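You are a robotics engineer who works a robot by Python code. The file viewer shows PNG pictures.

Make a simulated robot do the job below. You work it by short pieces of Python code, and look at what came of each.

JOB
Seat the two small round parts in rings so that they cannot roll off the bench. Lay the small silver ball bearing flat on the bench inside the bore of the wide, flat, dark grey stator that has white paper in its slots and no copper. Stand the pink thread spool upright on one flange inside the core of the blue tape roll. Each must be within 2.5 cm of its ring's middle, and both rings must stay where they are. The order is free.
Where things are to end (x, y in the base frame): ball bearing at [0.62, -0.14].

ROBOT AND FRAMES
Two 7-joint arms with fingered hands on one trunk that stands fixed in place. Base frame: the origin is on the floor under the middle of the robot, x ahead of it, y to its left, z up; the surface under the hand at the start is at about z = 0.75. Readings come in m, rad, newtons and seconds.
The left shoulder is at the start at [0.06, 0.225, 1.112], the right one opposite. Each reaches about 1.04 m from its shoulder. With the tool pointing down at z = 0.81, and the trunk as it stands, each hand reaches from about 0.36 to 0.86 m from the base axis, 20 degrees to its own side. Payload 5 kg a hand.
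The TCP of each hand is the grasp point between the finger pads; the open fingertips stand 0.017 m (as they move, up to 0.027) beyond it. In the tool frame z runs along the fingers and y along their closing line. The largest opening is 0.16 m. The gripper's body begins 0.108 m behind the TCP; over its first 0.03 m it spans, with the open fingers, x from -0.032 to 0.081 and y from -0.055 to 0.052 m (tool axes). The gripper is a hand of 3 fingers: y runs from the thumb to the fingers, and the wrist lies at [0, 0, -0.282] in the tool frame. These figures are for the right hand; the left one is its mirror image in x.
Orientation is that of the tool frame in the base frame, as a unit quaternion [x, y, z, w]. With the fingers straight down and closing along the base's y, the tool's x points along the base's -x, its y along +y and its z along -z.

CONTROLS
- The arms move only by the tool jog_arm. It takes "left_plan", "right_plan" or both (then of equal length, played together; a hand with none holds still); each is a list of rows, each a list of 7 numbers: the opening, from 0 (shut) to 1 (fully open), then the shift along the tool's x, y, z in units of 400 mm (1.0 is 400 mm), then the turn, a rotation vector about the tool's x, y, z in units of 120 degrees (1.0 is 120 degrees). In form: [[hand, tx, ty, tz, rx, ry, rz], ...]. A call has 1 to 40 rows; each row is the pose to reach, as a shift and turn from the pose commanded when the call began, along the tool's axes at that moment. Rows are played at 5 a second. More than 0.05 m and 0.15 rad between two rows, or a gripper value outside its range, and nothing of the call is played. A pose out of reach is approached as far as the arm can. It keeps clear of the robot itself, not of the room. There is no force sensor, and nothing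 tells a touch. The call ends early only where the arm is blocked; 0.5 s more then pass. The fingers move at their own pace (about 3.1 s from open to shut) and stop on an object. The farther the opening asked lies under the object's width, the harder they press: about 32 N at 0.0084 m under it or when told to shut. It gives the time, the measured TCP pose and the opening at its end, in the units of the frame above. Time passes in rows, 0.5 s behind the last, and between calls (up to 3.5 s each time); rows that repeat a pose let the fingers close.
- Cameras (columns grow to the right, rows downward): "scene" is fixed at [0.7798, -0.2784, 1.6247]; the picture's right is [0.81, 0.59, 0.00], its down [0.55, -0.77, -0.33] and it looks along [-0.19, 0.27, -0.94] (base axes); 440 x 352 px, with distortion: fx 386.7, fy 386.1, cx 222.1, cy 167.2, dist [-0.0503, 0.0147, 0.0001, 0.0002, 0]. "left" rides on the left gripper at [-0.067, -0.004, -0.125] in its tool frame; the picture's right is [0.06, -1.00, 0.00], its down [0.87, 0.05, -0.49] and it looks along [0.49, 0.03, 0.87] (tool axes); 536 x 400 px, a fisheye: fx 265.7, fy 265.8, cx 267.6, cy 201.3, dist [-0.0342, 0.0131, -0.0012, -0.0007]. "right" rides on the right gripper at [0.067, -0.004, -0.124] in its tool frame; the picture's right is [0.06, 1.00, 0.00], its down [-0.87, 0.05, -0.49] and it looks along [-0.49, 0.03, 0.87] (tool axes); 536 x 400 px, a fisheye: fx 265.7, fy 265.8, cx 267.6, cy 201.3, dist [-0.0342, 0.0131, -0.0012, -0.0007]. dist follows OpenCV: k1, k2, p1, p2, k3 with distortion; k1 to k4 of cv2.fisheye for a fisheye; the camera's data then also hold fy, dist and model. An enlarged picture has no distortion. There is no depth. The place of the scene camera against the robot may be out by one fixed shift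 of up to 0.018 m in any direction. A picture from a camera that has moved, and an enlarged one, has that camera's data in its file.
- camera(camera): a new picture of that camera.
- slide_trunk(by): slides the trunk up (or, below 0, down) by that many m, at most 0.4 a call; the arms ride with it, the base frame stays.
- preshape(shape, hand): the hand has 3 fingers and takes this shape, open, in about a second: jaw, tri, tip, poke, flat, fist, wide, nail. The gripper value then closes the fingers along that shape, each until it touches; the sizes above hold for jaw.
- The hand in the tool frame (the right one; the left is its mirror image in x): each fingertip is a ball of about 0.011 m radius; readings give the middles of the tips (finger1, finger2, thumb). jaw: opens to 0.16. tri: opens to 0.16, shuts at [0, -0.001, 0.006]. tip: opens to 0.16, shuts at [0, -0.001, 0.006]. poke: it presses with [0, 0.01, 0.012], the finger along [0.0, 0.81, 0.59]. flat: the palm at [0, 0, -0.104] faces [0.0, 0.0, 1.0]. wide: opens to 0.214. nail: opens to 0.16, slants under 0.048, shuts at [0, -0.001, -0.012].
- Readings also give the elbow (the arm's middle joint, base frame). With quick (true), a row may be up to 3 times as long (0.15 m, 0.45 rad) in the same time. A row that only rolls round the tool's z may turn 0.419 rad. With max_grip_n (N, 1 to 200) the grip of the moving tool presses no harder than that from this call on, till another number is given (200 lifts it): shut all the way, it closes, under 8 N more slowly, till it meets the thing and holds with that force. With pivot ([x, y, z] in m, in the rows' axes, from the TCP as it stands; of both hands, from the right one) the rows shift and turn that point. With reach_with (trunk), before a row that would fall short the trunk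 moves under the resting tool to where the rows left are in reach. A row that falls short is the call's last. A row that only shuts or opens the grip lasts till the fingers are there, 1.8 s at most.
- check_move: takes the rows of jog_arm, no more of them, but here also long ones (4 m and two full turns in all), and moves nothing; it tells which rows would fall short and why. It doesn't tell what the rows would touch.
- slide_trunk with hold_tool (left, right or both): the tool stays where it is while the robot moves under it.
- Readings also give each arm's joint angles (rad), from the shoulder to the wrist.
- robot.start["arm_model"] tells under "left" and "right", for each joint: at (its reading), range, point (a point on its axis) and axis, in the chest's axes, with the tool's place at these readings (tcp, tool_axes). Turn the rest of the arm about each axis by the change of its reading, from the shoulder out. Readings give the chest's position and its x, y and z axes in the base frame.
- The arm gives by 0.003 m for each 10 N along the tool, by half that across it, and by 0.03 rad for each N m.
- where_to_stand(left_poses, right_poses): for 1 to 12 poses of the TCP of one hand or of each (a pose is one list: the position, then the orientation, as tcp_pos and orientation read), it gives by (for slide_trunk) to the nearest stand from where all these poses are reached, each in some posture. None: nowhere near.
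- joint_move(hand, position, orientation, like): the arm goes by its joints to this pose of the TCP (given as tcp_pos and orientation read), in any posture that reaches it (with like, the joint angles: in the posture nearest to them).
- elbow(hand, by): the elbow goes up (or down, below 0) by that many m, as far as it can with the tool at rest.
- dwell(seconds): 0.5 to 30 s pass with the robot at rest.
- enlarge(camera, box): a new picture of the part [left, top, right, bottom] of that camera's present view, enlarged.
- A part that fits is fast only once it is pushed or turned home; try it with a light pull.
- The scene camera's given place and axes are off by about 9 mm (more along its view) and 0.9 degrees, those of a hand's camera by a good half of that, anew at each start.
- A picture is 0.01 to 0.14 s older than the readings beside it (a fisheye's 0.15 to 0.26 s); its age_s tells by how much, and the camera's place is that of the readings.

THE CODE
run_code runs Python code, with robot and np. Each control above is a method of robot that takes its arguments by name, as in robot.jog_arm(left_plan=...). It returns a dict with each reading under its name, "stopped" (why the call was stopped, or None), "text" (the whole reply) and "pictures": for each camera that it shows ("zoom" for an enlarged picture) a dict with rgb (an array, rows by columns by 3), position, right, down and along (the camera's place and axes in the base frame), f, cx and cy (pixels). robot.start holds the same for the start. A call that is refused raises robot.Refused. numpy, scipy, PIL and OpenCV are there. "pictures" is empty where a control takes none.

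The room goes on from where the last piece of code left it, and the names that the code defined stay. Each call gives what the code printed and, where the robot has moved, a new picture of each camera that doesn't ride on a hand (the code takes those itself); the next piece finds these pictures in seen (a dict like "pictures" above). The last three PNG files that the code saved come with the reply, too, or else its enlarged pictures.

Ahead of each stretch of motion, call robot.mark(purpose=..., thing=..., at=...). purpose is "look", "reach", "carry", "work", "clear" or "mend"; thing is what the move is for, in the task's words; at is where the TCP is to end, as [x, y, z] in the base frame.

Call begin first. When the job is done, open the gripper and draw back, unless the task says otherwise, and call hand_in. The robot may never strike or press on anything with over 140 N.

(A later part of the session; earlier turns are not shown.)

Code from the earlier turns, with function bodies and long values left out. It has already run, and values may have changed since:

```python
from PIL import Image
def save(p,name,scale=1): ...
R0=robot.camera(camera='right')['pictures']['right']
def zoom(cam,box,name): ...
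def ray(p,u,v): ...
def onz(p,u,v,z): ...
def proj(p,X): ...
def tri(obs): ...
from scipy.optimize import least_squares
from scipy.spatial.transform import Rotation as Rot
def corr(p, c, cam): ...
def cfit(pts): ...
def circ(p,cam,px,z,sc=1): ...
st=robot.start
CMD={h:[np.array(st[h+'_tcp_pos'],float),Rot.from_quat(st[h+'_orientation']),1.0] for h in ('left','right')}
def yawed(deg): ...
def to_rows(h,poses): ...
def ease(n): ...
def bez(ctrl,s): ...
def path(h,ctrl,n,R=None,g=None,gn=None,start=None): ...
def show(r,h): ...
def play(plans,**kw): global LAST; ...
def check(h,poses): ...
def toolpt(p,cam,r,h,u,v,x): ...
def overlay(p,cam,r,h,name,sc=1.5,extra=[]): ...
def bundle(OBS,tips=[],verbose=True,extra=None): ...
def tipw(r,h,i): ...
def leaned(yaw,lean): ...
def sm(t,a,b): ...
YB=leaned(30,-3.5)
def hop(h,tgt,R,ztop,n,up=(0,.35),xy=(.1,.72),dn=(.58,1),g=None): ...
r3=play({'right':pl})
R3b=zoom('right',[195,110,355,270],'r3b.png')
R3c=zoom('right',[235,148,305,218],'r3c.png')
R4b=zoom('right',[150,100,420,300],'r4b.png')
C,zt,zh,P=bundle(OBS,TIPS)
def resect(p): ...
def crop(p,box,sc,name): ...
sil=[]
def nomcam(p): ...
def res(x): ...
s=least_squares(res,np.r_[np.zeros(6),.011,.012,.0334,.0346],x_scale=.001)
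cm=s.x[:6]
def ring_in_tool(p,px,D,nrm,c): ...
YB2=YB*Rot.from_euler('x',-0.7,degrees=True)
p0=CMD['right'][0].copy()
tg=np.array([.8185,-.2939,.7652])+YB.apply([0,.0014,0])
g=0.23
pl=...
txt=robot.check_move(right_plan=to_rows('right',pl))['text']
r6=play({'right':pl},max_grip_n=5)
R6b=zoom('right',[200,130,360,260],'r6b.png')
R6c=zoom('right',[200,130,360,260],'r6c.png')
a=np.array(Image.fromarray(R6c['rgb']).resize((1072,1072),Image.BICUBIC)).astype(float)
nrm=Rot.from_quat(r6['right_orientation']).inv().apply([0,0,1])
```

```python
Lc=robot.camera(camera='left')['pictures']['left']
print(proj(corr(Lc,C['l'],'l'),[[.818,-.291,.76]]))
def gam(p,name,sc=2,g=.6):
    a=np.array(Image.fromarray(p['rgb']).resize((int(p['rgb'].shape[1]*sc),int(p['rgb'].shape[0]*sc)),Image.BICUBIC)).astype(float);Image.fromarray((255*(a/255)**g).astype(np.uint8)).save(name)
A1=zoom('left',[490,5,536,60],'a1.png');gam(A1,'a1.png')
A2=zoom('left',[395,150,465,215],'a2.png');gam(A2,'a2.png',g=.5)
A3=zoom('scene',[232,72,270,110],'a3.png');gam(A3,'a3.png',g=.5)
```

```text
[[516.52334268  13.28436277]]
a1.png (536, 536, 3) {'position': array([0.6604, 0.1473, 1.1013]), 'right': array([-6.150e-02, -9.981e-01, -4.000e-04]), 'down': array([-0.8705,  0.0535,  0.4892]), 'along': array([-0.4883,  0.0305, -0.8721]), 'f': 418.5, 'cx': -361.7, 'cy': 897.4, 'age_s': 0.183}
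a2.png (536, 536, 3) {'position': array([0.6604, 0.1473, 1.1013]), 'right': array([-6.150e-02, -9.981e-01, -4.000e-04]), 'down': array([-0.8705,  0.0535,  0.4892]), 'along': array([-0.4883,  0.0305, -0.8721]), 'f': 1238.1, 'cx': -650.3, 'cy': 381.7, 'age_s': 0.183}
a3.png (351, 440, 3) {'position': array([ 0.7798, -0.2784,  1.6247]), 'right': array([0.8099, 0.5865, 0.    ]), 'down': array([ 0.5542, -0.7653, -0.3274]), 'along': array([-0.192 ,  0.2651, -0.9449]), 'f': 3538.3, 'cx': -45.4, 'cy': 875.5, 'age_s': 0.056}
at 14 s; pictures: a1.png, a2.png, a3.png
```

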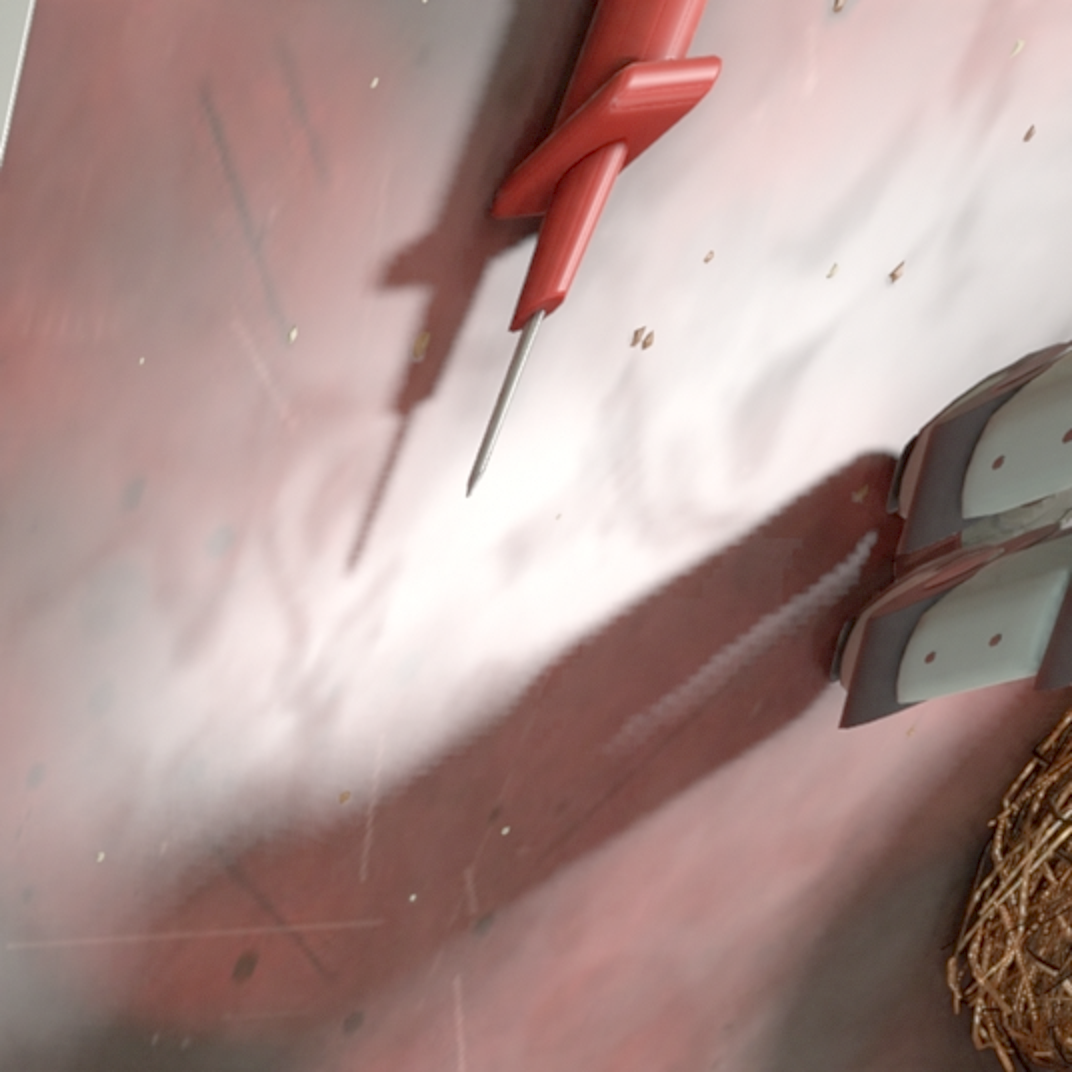

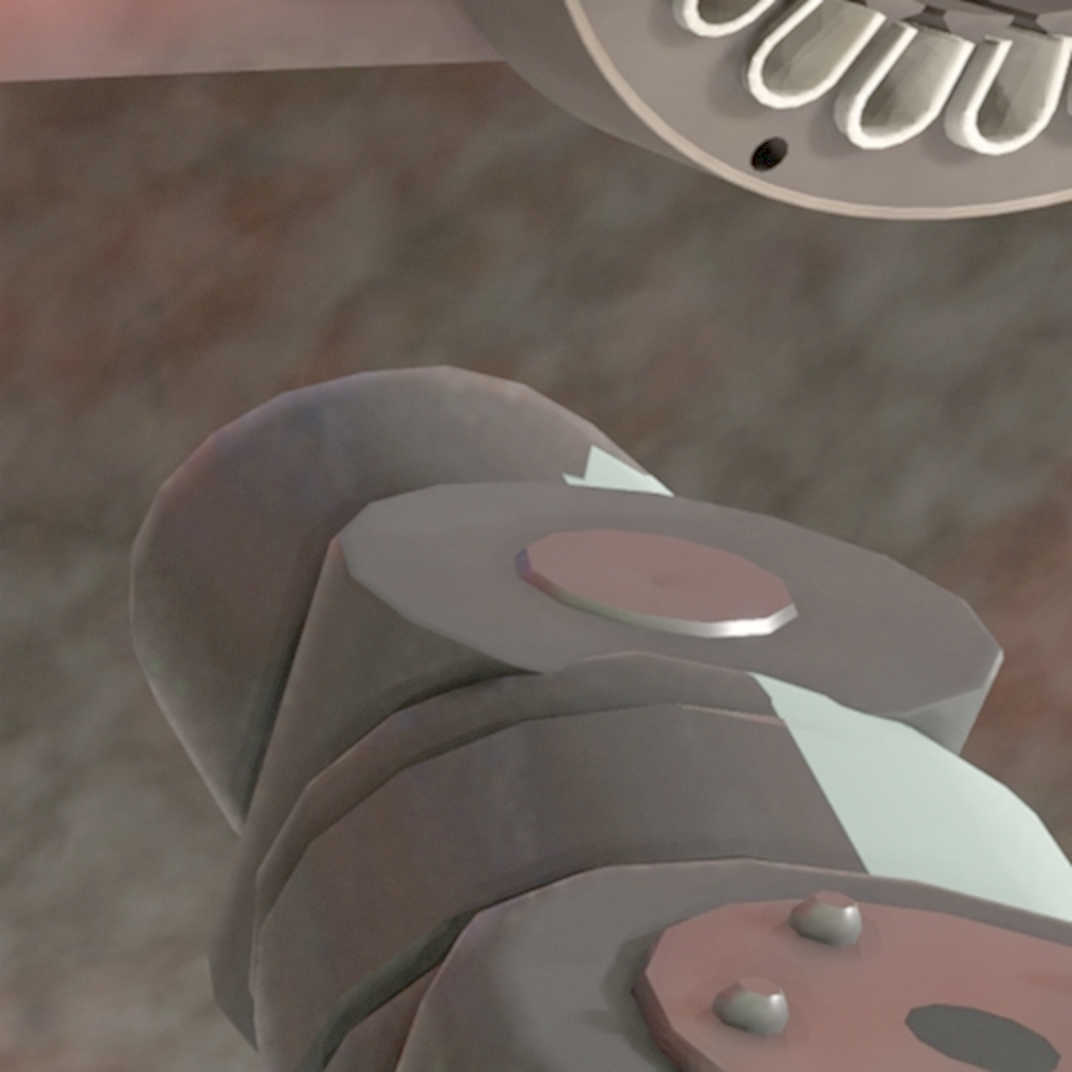

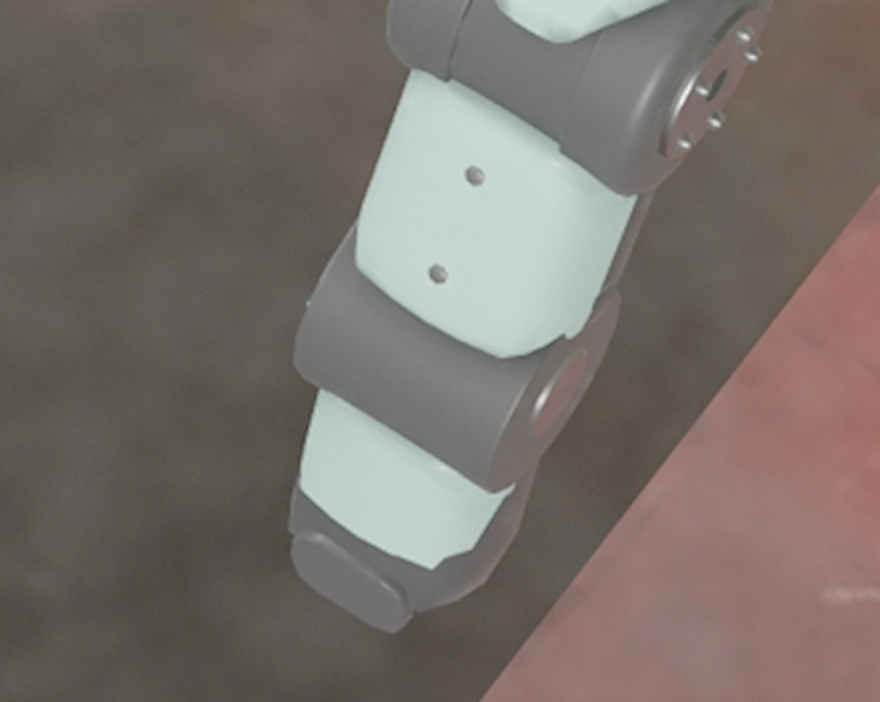

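```python
Y30=yawed(30)
p0=CMD['right'][0].copy();p1=p0+[0,0,.0038]
p2=np.array([.778,-.263,.7700])
pl=[(p1,YB2,0.)]*3+path('right',[p2],6,R=Y30,start=(p1,YB2,0.))
robot.mark(purpose='mend',thing='ball bearing',at=[0.778,-0.263,0.77])
r7=play({'right':pl})
R7=zoom('right',[200,130,360,260],'r7.png');gam(R7,'r7.png')
```

```text
t 16.1 stopped None
  right tcp_pos [0.7787, -0.2633, 0.7713]
  right orientation [-0.259, 0.966, -0.001, 0.002]
  right gripper_width 0.0205
  right fingertips [[0.0157, 0.0219, 0.0059], [-0.0153, 0.0172, 0.0069], [0.0003, -0.0219, 0.0042]]
  right joint angles [0.129, 1.239, 0.133, 0.843, -0.899, 1.286, -2.279]
  chest [-0.0007, -0.0001, 1.1121] cmd [ 0.778 -0.263  0.77 ]
r7.png (536, 536, 3) {'position': array([ 0.7222, -0.3   ,  0.8947]), 'right': array([-5.522e-01,  8.337e-01, -6.000e-04]), 'down': array([0.7249, 0.4805, 0.4935]), 'along': array([ 0.4117,  0.2722, -0.8697]), 'f': 833.8, 'cx': 223.3, 'cy': 290.2, 'age_s': 0.252}
at 16 s; pictures: scene, r7.png
```

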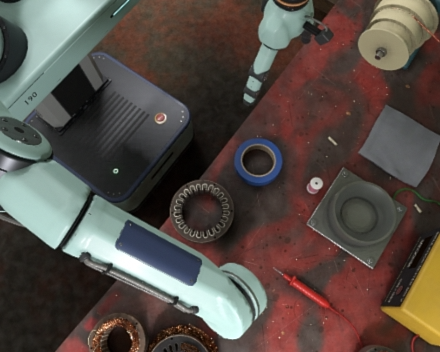

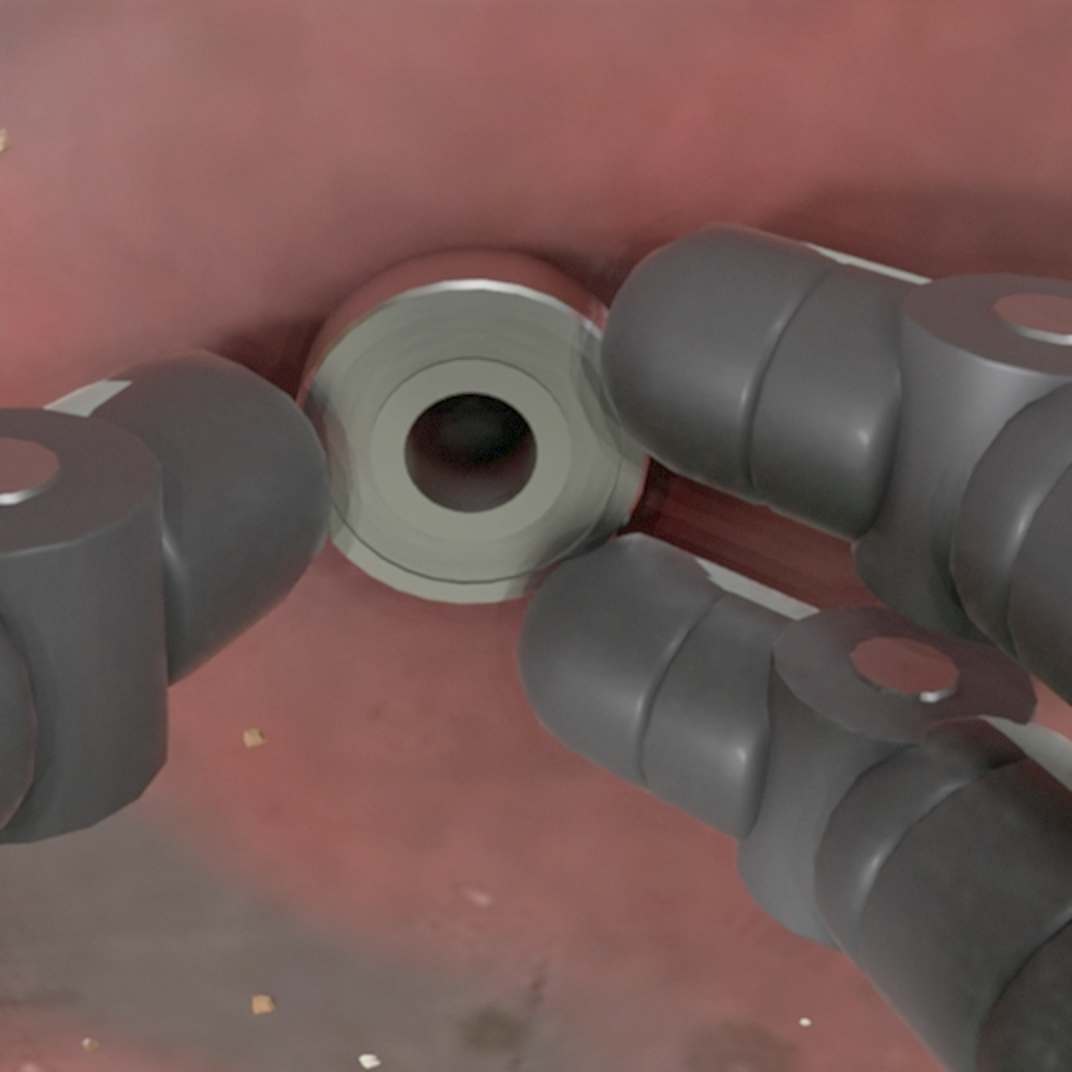

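```python
print(ring_in_tool(R7,[(404/2,452/2),(471/2,393/2),(538/2,452/2),(471/2,513/2)],.012,[0,0,1],cm))
print(circ(R7,'r',[(404,452),(471,393),(538,452),(471,513)],.7595,2))
robot.mark(purpose='mend',thing='ball bearing',at=[0.773,-0.255,0.815])
p0=CMD['right'][0].copy()
pl=[(p0,Y30,.25)]+path('right',[[.778,-.263,.80],[.773,-.255,.815]],5,g=.5,start=(p0,Y30,.25))
r8=play({'right':pl})
r8=robot.preshape(shape='nail',hand='right');CMD['right'][2]=1.0;show(r8,'right');print(r8['text'])
R8=robot.camera(camera='right')['pictures']['right'];gam(R8,'r.png',g=.8)
```

```text
[0.0016 0.0021 0.012 ]
(array([ 0.7764, -0.262 ]), np.float64(0.0121), 4e-05)
t 18.8 stopped None
  right tcp_pos [0.7734, -0.2555, 0.8146]
  right orientation [-0.259, 0.966, -0.001, 0.002]
  right gripper_width 0.0757
  right fingertips [[0.015, 0.048, 0.0066], [-0.0149, 0.0481, 0.0064], [0.0006, -0.0498, 0.0047]]
  right joint angles [0.113, 1.159, 0.164, 0.902, -0.934, 1.335, -2.265]
  chest [-0.0, -0.0001, 1.1105] cmd [ 0.773 -0.255  0.815]
t 19.6 stopped None
  right tcp_pos [0.7734, -0.2557, 0.8144]
  right orientation [-0.259, 0.966, 0.0, 0.002]
  right gripper_width 0.1586
  right fingertips [[0.0155, 0.0886, 0.0078], [-0.0148, 0.0891, 0.0072], [-0.0004, -0.0893, 0.0054]]
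  right joint angles [0.113, 1.161, 0.164, 0.901, -0.932, 1.337, -2.267]
  chest [-0.0, -0.0001, 1.1105] cmd [ 0.773 -0.255  0.815]
time_s: 19.6
left_tcp_pos: [0.595, 0.1512, 0.976]
left_orientation: [-0.001, 1.0, 0.0, -0.001]
left_gripper_width: 0.1599
left_shape: jaw
left_fingertips: [[-0.0148, 0.091, 0.0062], [0.0149, 0.0909, 0.0056], [0.0002, -0.0922, 0.0059]]
left_joint angles: [-0.291, 0.586, -0.101, 1.695, -0.658, 1.131, 1.684]
left_elbow: [0.303, 0.2671, 1.4307]
right_tcp_pos: [0.7734, -0.2557, 0.8144]
right_orientation: [-0.259, 0.966, 0.0, 0.002]
right_gripper_width: 0.1586
right_shape: nail
right_fingertips: [[0.0155, 0.0886, 0.0078], [-0.0148, 0.0891, 0.0072], [-0.0004, -0.0893, 0.0054]]
right_joint angles: [0.113, 1.161, 0.164, 0.901, -0.932, 1.337, -2.267]
right_elbow: [0.4422, -0.3041, 1.2174]
trunk travel left (down, up): [-0.5, 0.09]
chest position: [-0.0, -0.0001, 1.1105]
chest axes: [[1.0, 0.0, -0.0001], [0.0, 1.0, 0.0], [0.0001, 0.0, 1.0]]
at 20 s; pictures: scene, r.png
```

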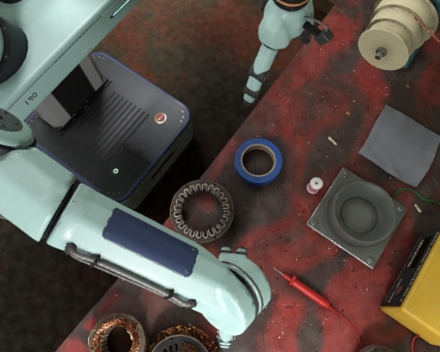

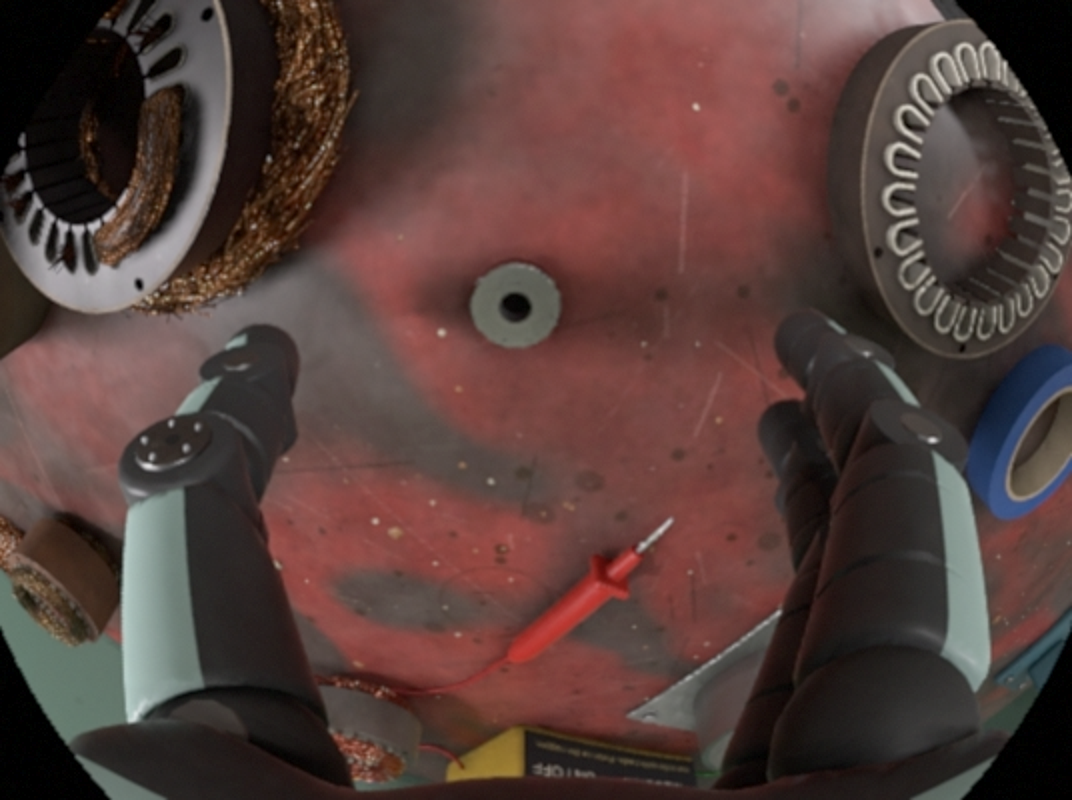

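```python
q=corr(R8,C['r'],'r');print(onz(q,516/2,307/2,.7595))
robot.mark(purpose='reach',thing='ball bearing',at=[0.777,-0.263,0.755])
pl=path('right',[[.777,-.2635,.795]],12,g=.265,gn=10)
r9=play({'right':pl})
R9=zoom('right',[150,90,420,320],'r9.png');gam(R9,'r9.png')
```

```text
[ 0.77523466 -0.26297158  0.7595    ]
t 22.9 stopped None
  right tcp_pos [0.7782, -0.2644, 0.7934]
  right orientation [-0.259, 0.966, 0.0, 0.002]
  right gripper_width 0.0468
  right fingertips [[0.0154, 0.0324, -0.0124], [-0.0151, 0.0319, -0.0119], [-0.0006, -0.0361, -0.0109]]
  right joint angles [0.131, 1.199, 0.161, 0.859, -0.93, 1.326, -2.286]
  chest [-0.0001, -0.0001, 1.1105] cmd [ 0.777  -0.2635  0.795 ]
r9.png (536, 536, 3) {'position': array([ 0.7201, -0.3011,  0.9181]), 'right': array([-5.523e-01,  8.337e-01, -5.000e-04]), 'down': array([0.7258, 0.4812, 0.4916]), 'along': array([ 0.4101,  0.2711, -0.8709]), 'f': 433.1, 'cx': 225.0, 'cy': 258.9, 'age_s': 0.251}
at 23 s; pictures: scene, r9.png
```

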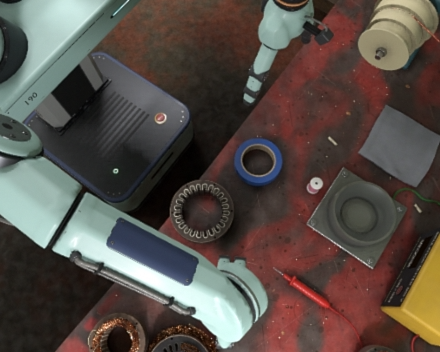

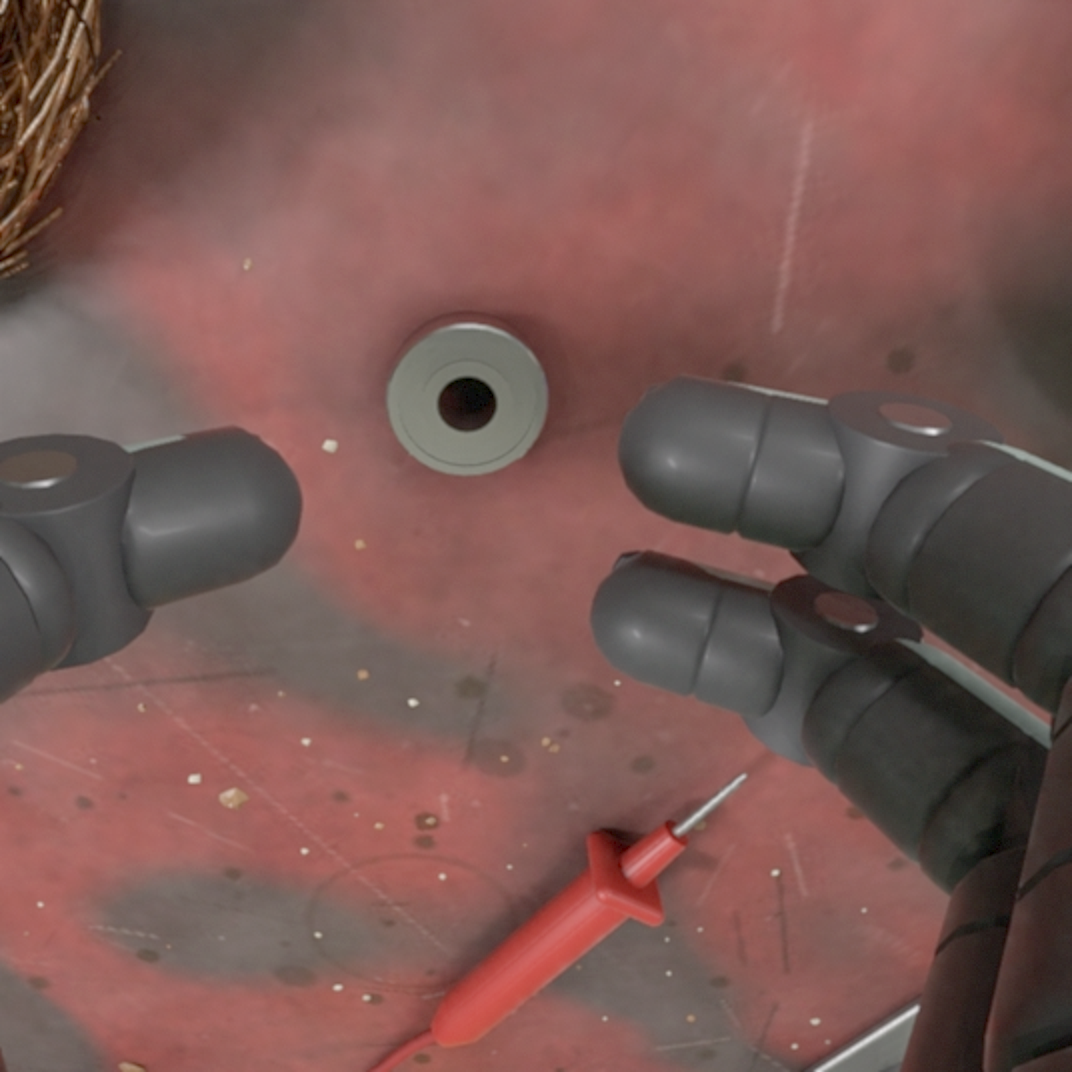

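```python
R9f=zoom('right',[290,160,390,270],'r9f.png');gam(R9f,'r9f.png',g=.5)
R9t=zoom('right',[140,170,240,270],'r9t.png');gam(R9t,'r9t.png',g=.5)
def tpt(p,u,v,x):
    o,d=ray(corr(nomcam(p),cm,'r'),u,v);return (o+d*(x-o[0])/d[0]).round(4)
for x in (.026,.027,.028):
    print(x,'f1 DIP',tpt(R9,915/2,418/2,x),'f2 DIP',tpt(R9,846/2,610/2,x-.03),'th DIP',tpt(R9,37/2,467/2,x-.0135))
print('bearing',ring_in_tool(R9,[(387/2,400/2),(468/2,323/2),(549/2,400/2),(467/2,476/2)],.0319,[0,0,1],cm), circ(R9,'r',[(387,400),(468,323),(549,400),(467,476)],.7595,2))
A1=zoom('left',[505,10,536,50],'a1.png');gam(A1,'a1.png')
```

```text
r9f.png (536, 536, 3) {'position': array([ 0.7201, -0.3011,  0.9181]), 'right': array([-5.523e-01,  8.337e-01, -5.000e-04]), 'down': array([0.7258, 0.4812, 0.4916]), 'along': array([ 0.4101,  0.2711, -0.8709]), 'f': 1167.9, 'cx': -82.1, 'cy': 198.7, 'age_s': 0.251}
r9t.png (536, 536, 3) {'position': array([ 0.7201, -0.3011,  0.9181]), 'right': array([-5.523e-01,  8.337e-01, -5.000e-04]), 'down': array([0.7258, 0.4812, 0.4916]), 'along': array([ 0.4101,  0.2711, -0.8709]), 'f': 1229.6, 'cx': 664.6, 'cy': 168.6, 'age_s': 0.251}
0.026 f1 DIP [ 0.026   0.0572 -0.0234] f2 DIP [-0.004   0.0571 -0.0229] th DIP [ 0.0125 -0.0548 -0.0229]
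0.027 f1 DIP [ 0.027   0.0556 -0.026 ] f2 DIP [-0.003   0.0563 -0.0244] th DIP [ 0.0135 -0.0538 -0.0249]
0.028 f1 DIP [ 0.028   0.054  -0.0286] f2 DIP [-0.002   0.0554 -0.0258] th DIP [ 0.0145 -0.0528 -0.0268]
bearing [0.0017 0.0035 0.0346] (array([ 0.7735, -0.2621]), np.float64(0.0322), 7e-05)
a1.png (536, 536, 3) {'position': array([0.6609, 0.1474, 1.1011]), 'right': array([-6.130e-02, -9.982e-01, -5.000e-04]), 'down': array([-0.8703,  0.0532,  0.4896]), 'along': array([-0.4887,  0.0304, -0.8719]), 'f': 478.0, 'cx': -489.2, 'cy': 1024.9, 'age_s': 0.175}
at 23 s; pictures: r9f.png, r9t.png, a1.png
```

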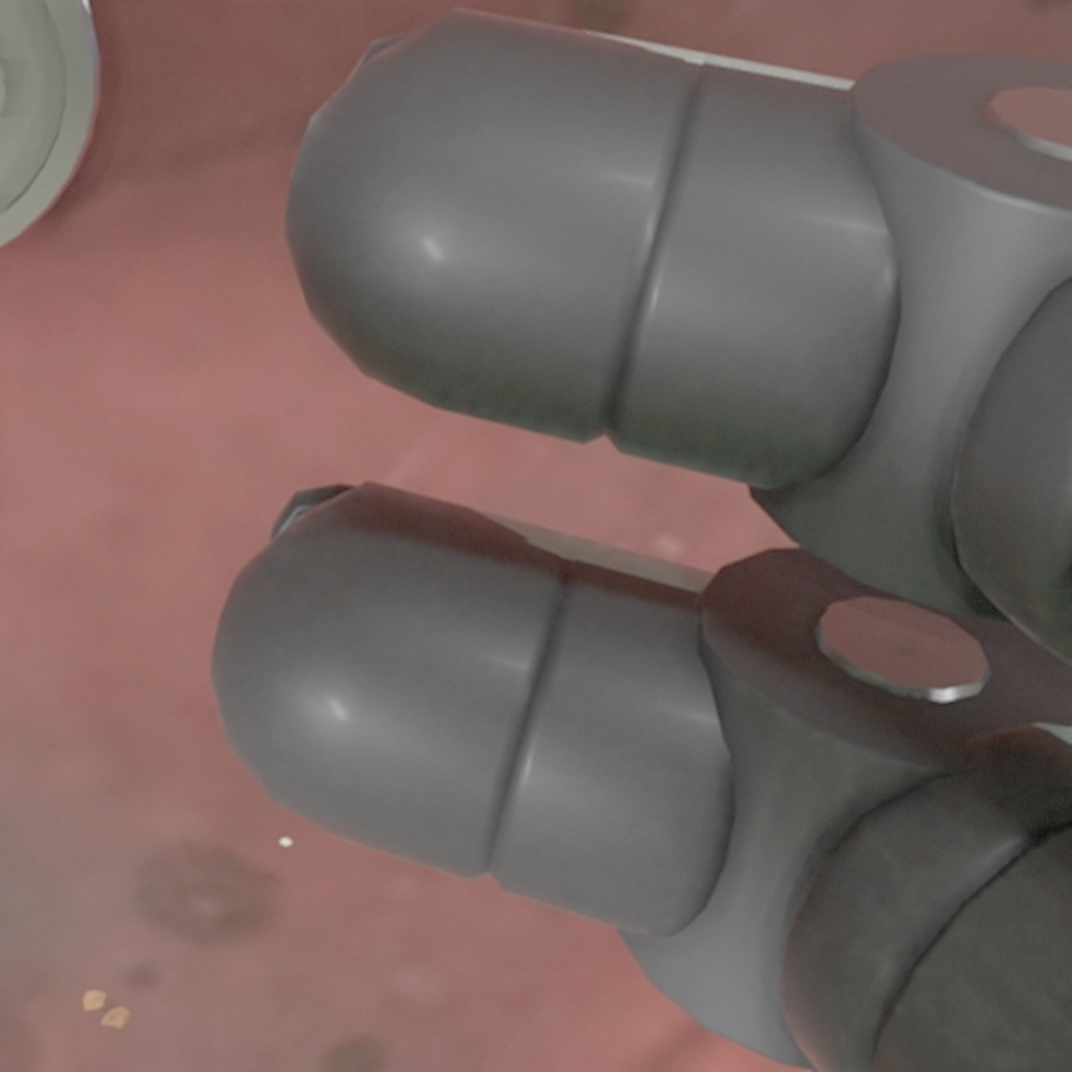

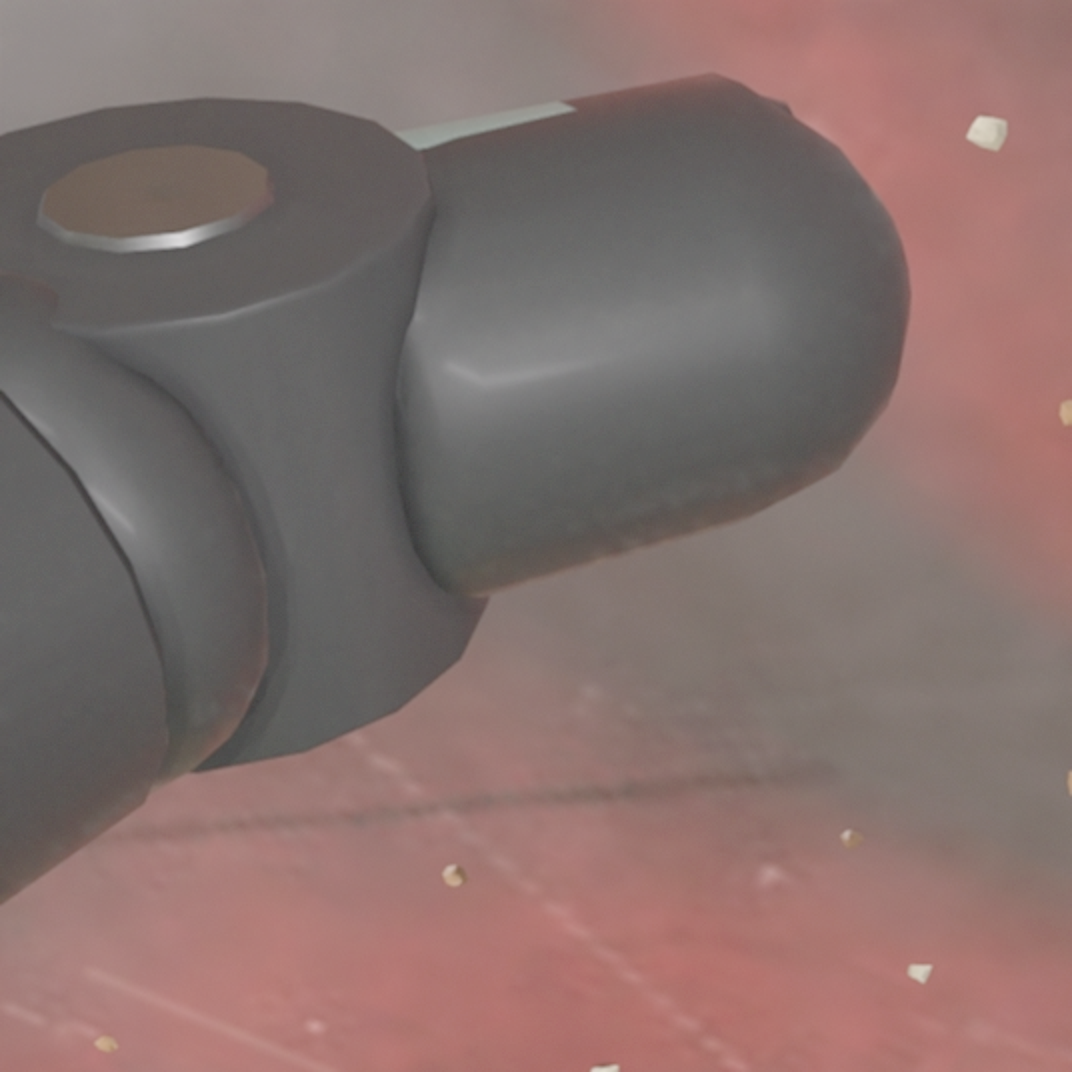

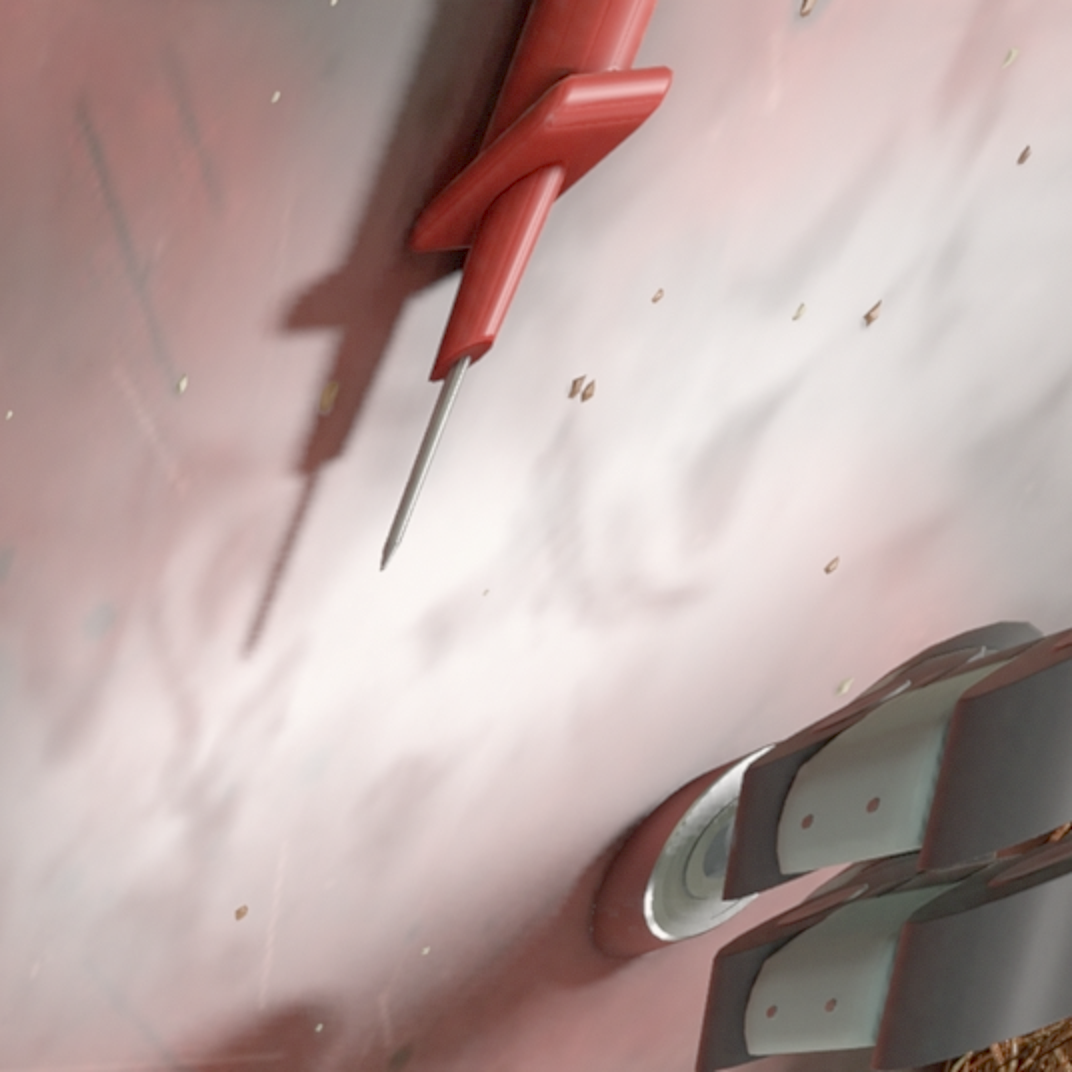

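```python
tg=CMD['right'][0]+Y30.apply([.0017,.0023,0]);tg[2]=.7520
r10=play({'right':path('right',[[tg[0],tg[1],.785],tg],5)})
R10=zoom('right',[200,140,360,270],'r10.png');gam(R10,'r10.png')
```

```text
t 24.4 stopped None
  right tcp_pos [0.7742, -0.2646, 0.7512]
  right orientation [-0.259, 0.966, 0.0, 0.002]
  right gripper_width 0.0417
  right fingertips [[0.015, 0.031, -0.0125], [-0.0151, 0.0319, -0.0119], [-0.0005, -0.0329, -0.0137]]
  right joint angles [0.15, 1.258, 0.157, 0.857, -0.925, 1.255, -2.253]
  chest [-0.0001, -0.0002, 1.1105] cmd [ 0.7744 -0.2624  0.752 ]
r10.png (536, 536, 3) {'position': array([ 0.7187, -0.2998,  0.8751]), 'right': array([-0.5517,  0.834 , -0.001 ]), 'down': array([0.7259, 0.4808, 0.4918]), 'along': array([ 0.4107,  0.2707, -0.8706]), 'f': 835.7, 'cx': 223.4, 'cy': 254.6, 'age_s': 0.224}
at 24 s; pictures: scene, r10.png
```

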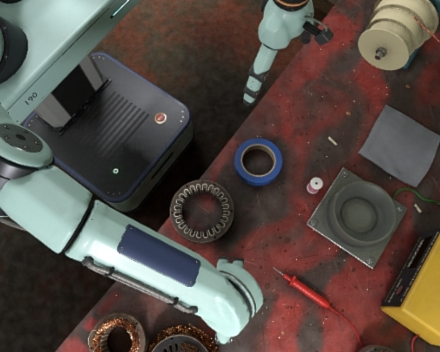

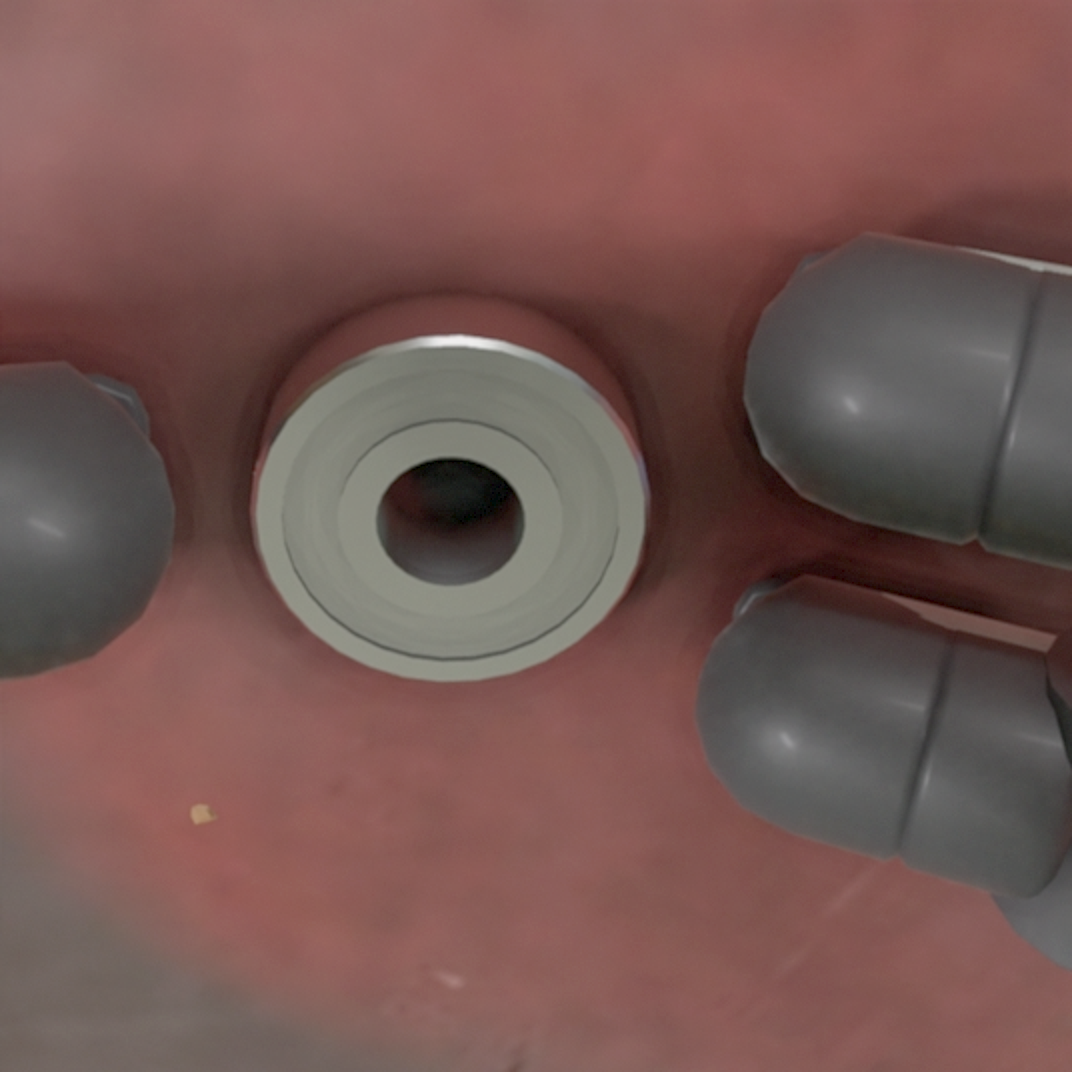

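```python
print(ring_in_tool(R10,[(376/2,521/2),(450/2,457/2),(525/2,521/2),(450/2,585/2)],.012,[0,0,1],cm),ring_in_tool(R10,[(252/2,512/2),(451/2,335/2),(650/2,512/2),(450/2,682/2)],.0319,[0,0,1],cm))
def ball(p,px,rad,sc=2):
    q=corr(nomcam(p),cm,'r');rays=[ray(q,u/sc,v/sc) for u,v in px]
    return rays
def ball_at_x(p,px,rad,x,sc=2):
    rays=ball(p,px,rad,sc)
    def rs(yz):
        X=np.r_[x,yz];return [np.linalg.norm((X-o)-d*((X-o)@d))-rad for o,d in rays]
    best=min((least_squares(rs,[y0,z0],x_scale=.001) for y0 in (-.03,.03) for z0 in (-.012,.005)),key=lambda s:s.cost)
    return np.r_[x,best.x].round(4)
print('f1',ball_at_x(R10,[(790,285),(750,350),(744,395),(765,455),(805,497),(870,523)],.0104,.015))
print('f2',ball_at_x(R10,[(725,630),(700,680),(697,715),(715,770),(745,805),(800,835)],.0104,-.015))
print('th',ball_at_x(R10,[(155,445),(174,510),(165,570),(135,622),(85,660)],.0119,0))
```

```text
[-0.002   0.0004 -0.0073] [-0.0011  0.0003 -0.0082]
f1 [ 0.015   0.0316 -0.0133]
f2 [-0.015   0.0321 -0.0125]
th [ 0.     -0.033  -0.0137]
at 24 s; pictures: none, as the robot has not moved
```

```python
tg=CMD['right'][0]+Y30.apply([-.0012,-.0003,.0038])
g=CMD['right'][2]
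r11=play({'right':[(tg,Y30,g),(tg,Y30,g),(tg,Y30,0.),(tg,Y30,0.)]},max_grip_n=5)
R11=zoom('right',[200,140,360,270],'r11.png');gam(R11,'r11.png')
```

```text
t 25.8 stopped None
  right tcp_pos [0.7757, -0.2639, 0.7484]
  right orientation [-0.259, 0.966, -0.001, 0.002]
  right gripper_width 0.0273
  right fingertips [[0.0144, 0.0219, -0.0117], [-0.0154, 0.0221, -0.0121], [-0.0009, -0.0252, -0.0137]]
  right joint angles [0.148, 1.267, 0.157, 0.846, -0.925, 1.257, -2.255]
  chest [-0.0002, -0.0001, 1.1105] cmd [ 0.7756 -0.262   0.7482]
r11.png (536, 536, 3) {'position': array([ 0.7194, -0.2997,  0.8729]), 'right': array([-0.5521,  0.8339, -0.0027]), 'down': array([0.7245, 0.4812, 0.4936]), 'along': array([ 0.4129,  0.2705, -0.8697]), 'f': 835.7, 'cx': 223.4, 'cy': 254.6, 'age_s': 0.24}
at 26 s; pictures: scene, r11.png
```

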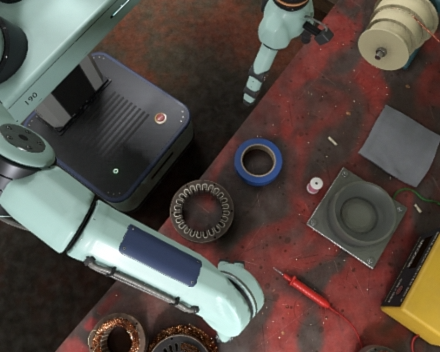

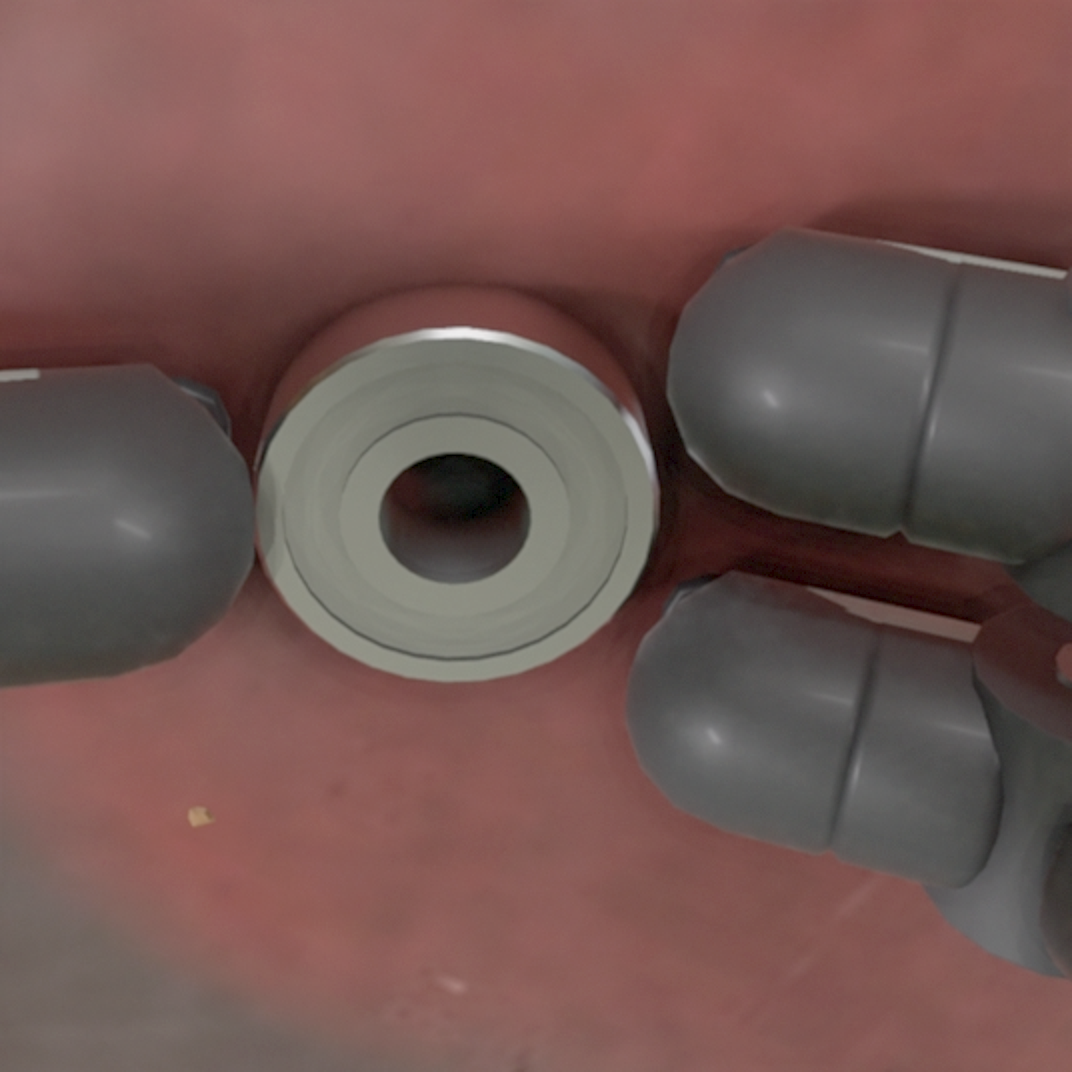

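```python
cr=robot.camera(camera='right');print(cr['text'])
R12=zoom('right',[200,140,360,270],'r12.png');gam(R12,'r12.png')
print('r11',ring_in_tool(R11,[(379/2,518/2),(455/2,452/2),(531/2,518/2),(455/2,583/2)],.012,[0,0,1],cm),ring_in_tool(R11,[(255/2,505/2),(457/2,327/2),(660/2,508/2),(456/2,682/2)],.0319,[0,0,1],cm))
```

```text
taken
r12.png (536, 536, 3) {'position': array([ 0.7194, -0.2997,  0.8729]), 'right': array([-0.5521,  0.8339, -0.0027]), 'down': array([0.7245, 0.4812, 0.4936]), 'along': array([ 0.4129,  0.2705, -0.8697]), 'f': 835.7, 'cx': 223.4, 'cy': 254.6, 'age_s': 0.24}
r11 [-0.0004  0.0006 -0.0096] [ 0.0004  0.0007 -0.0103]
at 26 s; pictures: r12.png
```

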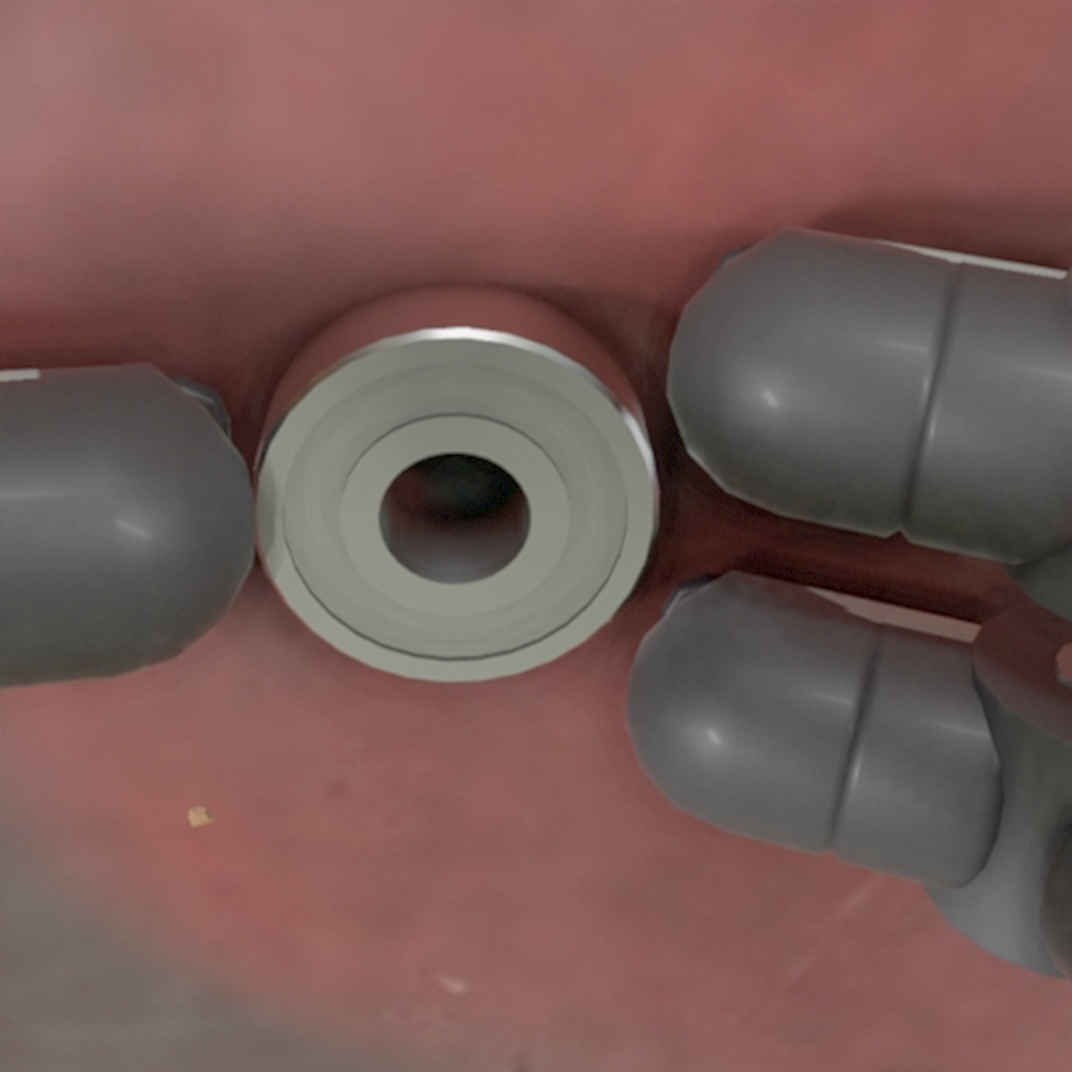

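```python
robot.mark(purpose='carry',thing='ball bearing',at=[0.617,-0.142,0.77])
p=CMD['right'][0].copy()
r13=play({'right':[(p,Y30,0.),(p,Y30,0.),(p+[0,0,.006],Y30,0),(p+[0,0,.014],Y30,0)]})
R13=zoom('right',[200,140,360,270],'r13.png');gam(R13,'r13.png')
```

```text
t 27.1 stopped None
  right tcp_pos [0.7769, -0.262, 0.76]
  right orientation [-0.259, 0.966, 0.0, 0.002]
  right gripper_width 0.0217
  right fingertips [[0.0154, 0.0209, -0.0125], [-0.015, 0.019, -0.0111], [0.0001, -0.025, -0.0134]]
  right joint angles [0.141, 1.248, 0.155, 0.852, -0.923, 1.274, -2.262]
  chest [0.0001, -0.0001, 1.1104] cmd [ 0.7756 -0.262   0.7622]
r13.png (536, 536, 3) {'position': array([ 0.7203, -0.2995,  0.8844]), 'right': array([-0.5534,  0.8329, -0.0009]), 'down': array([0.7245, 0.4819, 0.493 ]), 'along': array([ 0.411 ,  0.2722, -0.8701]), 'f': 835.7, 'cx': 223.4, 'cy': 254.6, 'age_s': 0.246}
at 27 s; pictures: scene, r13.png
```

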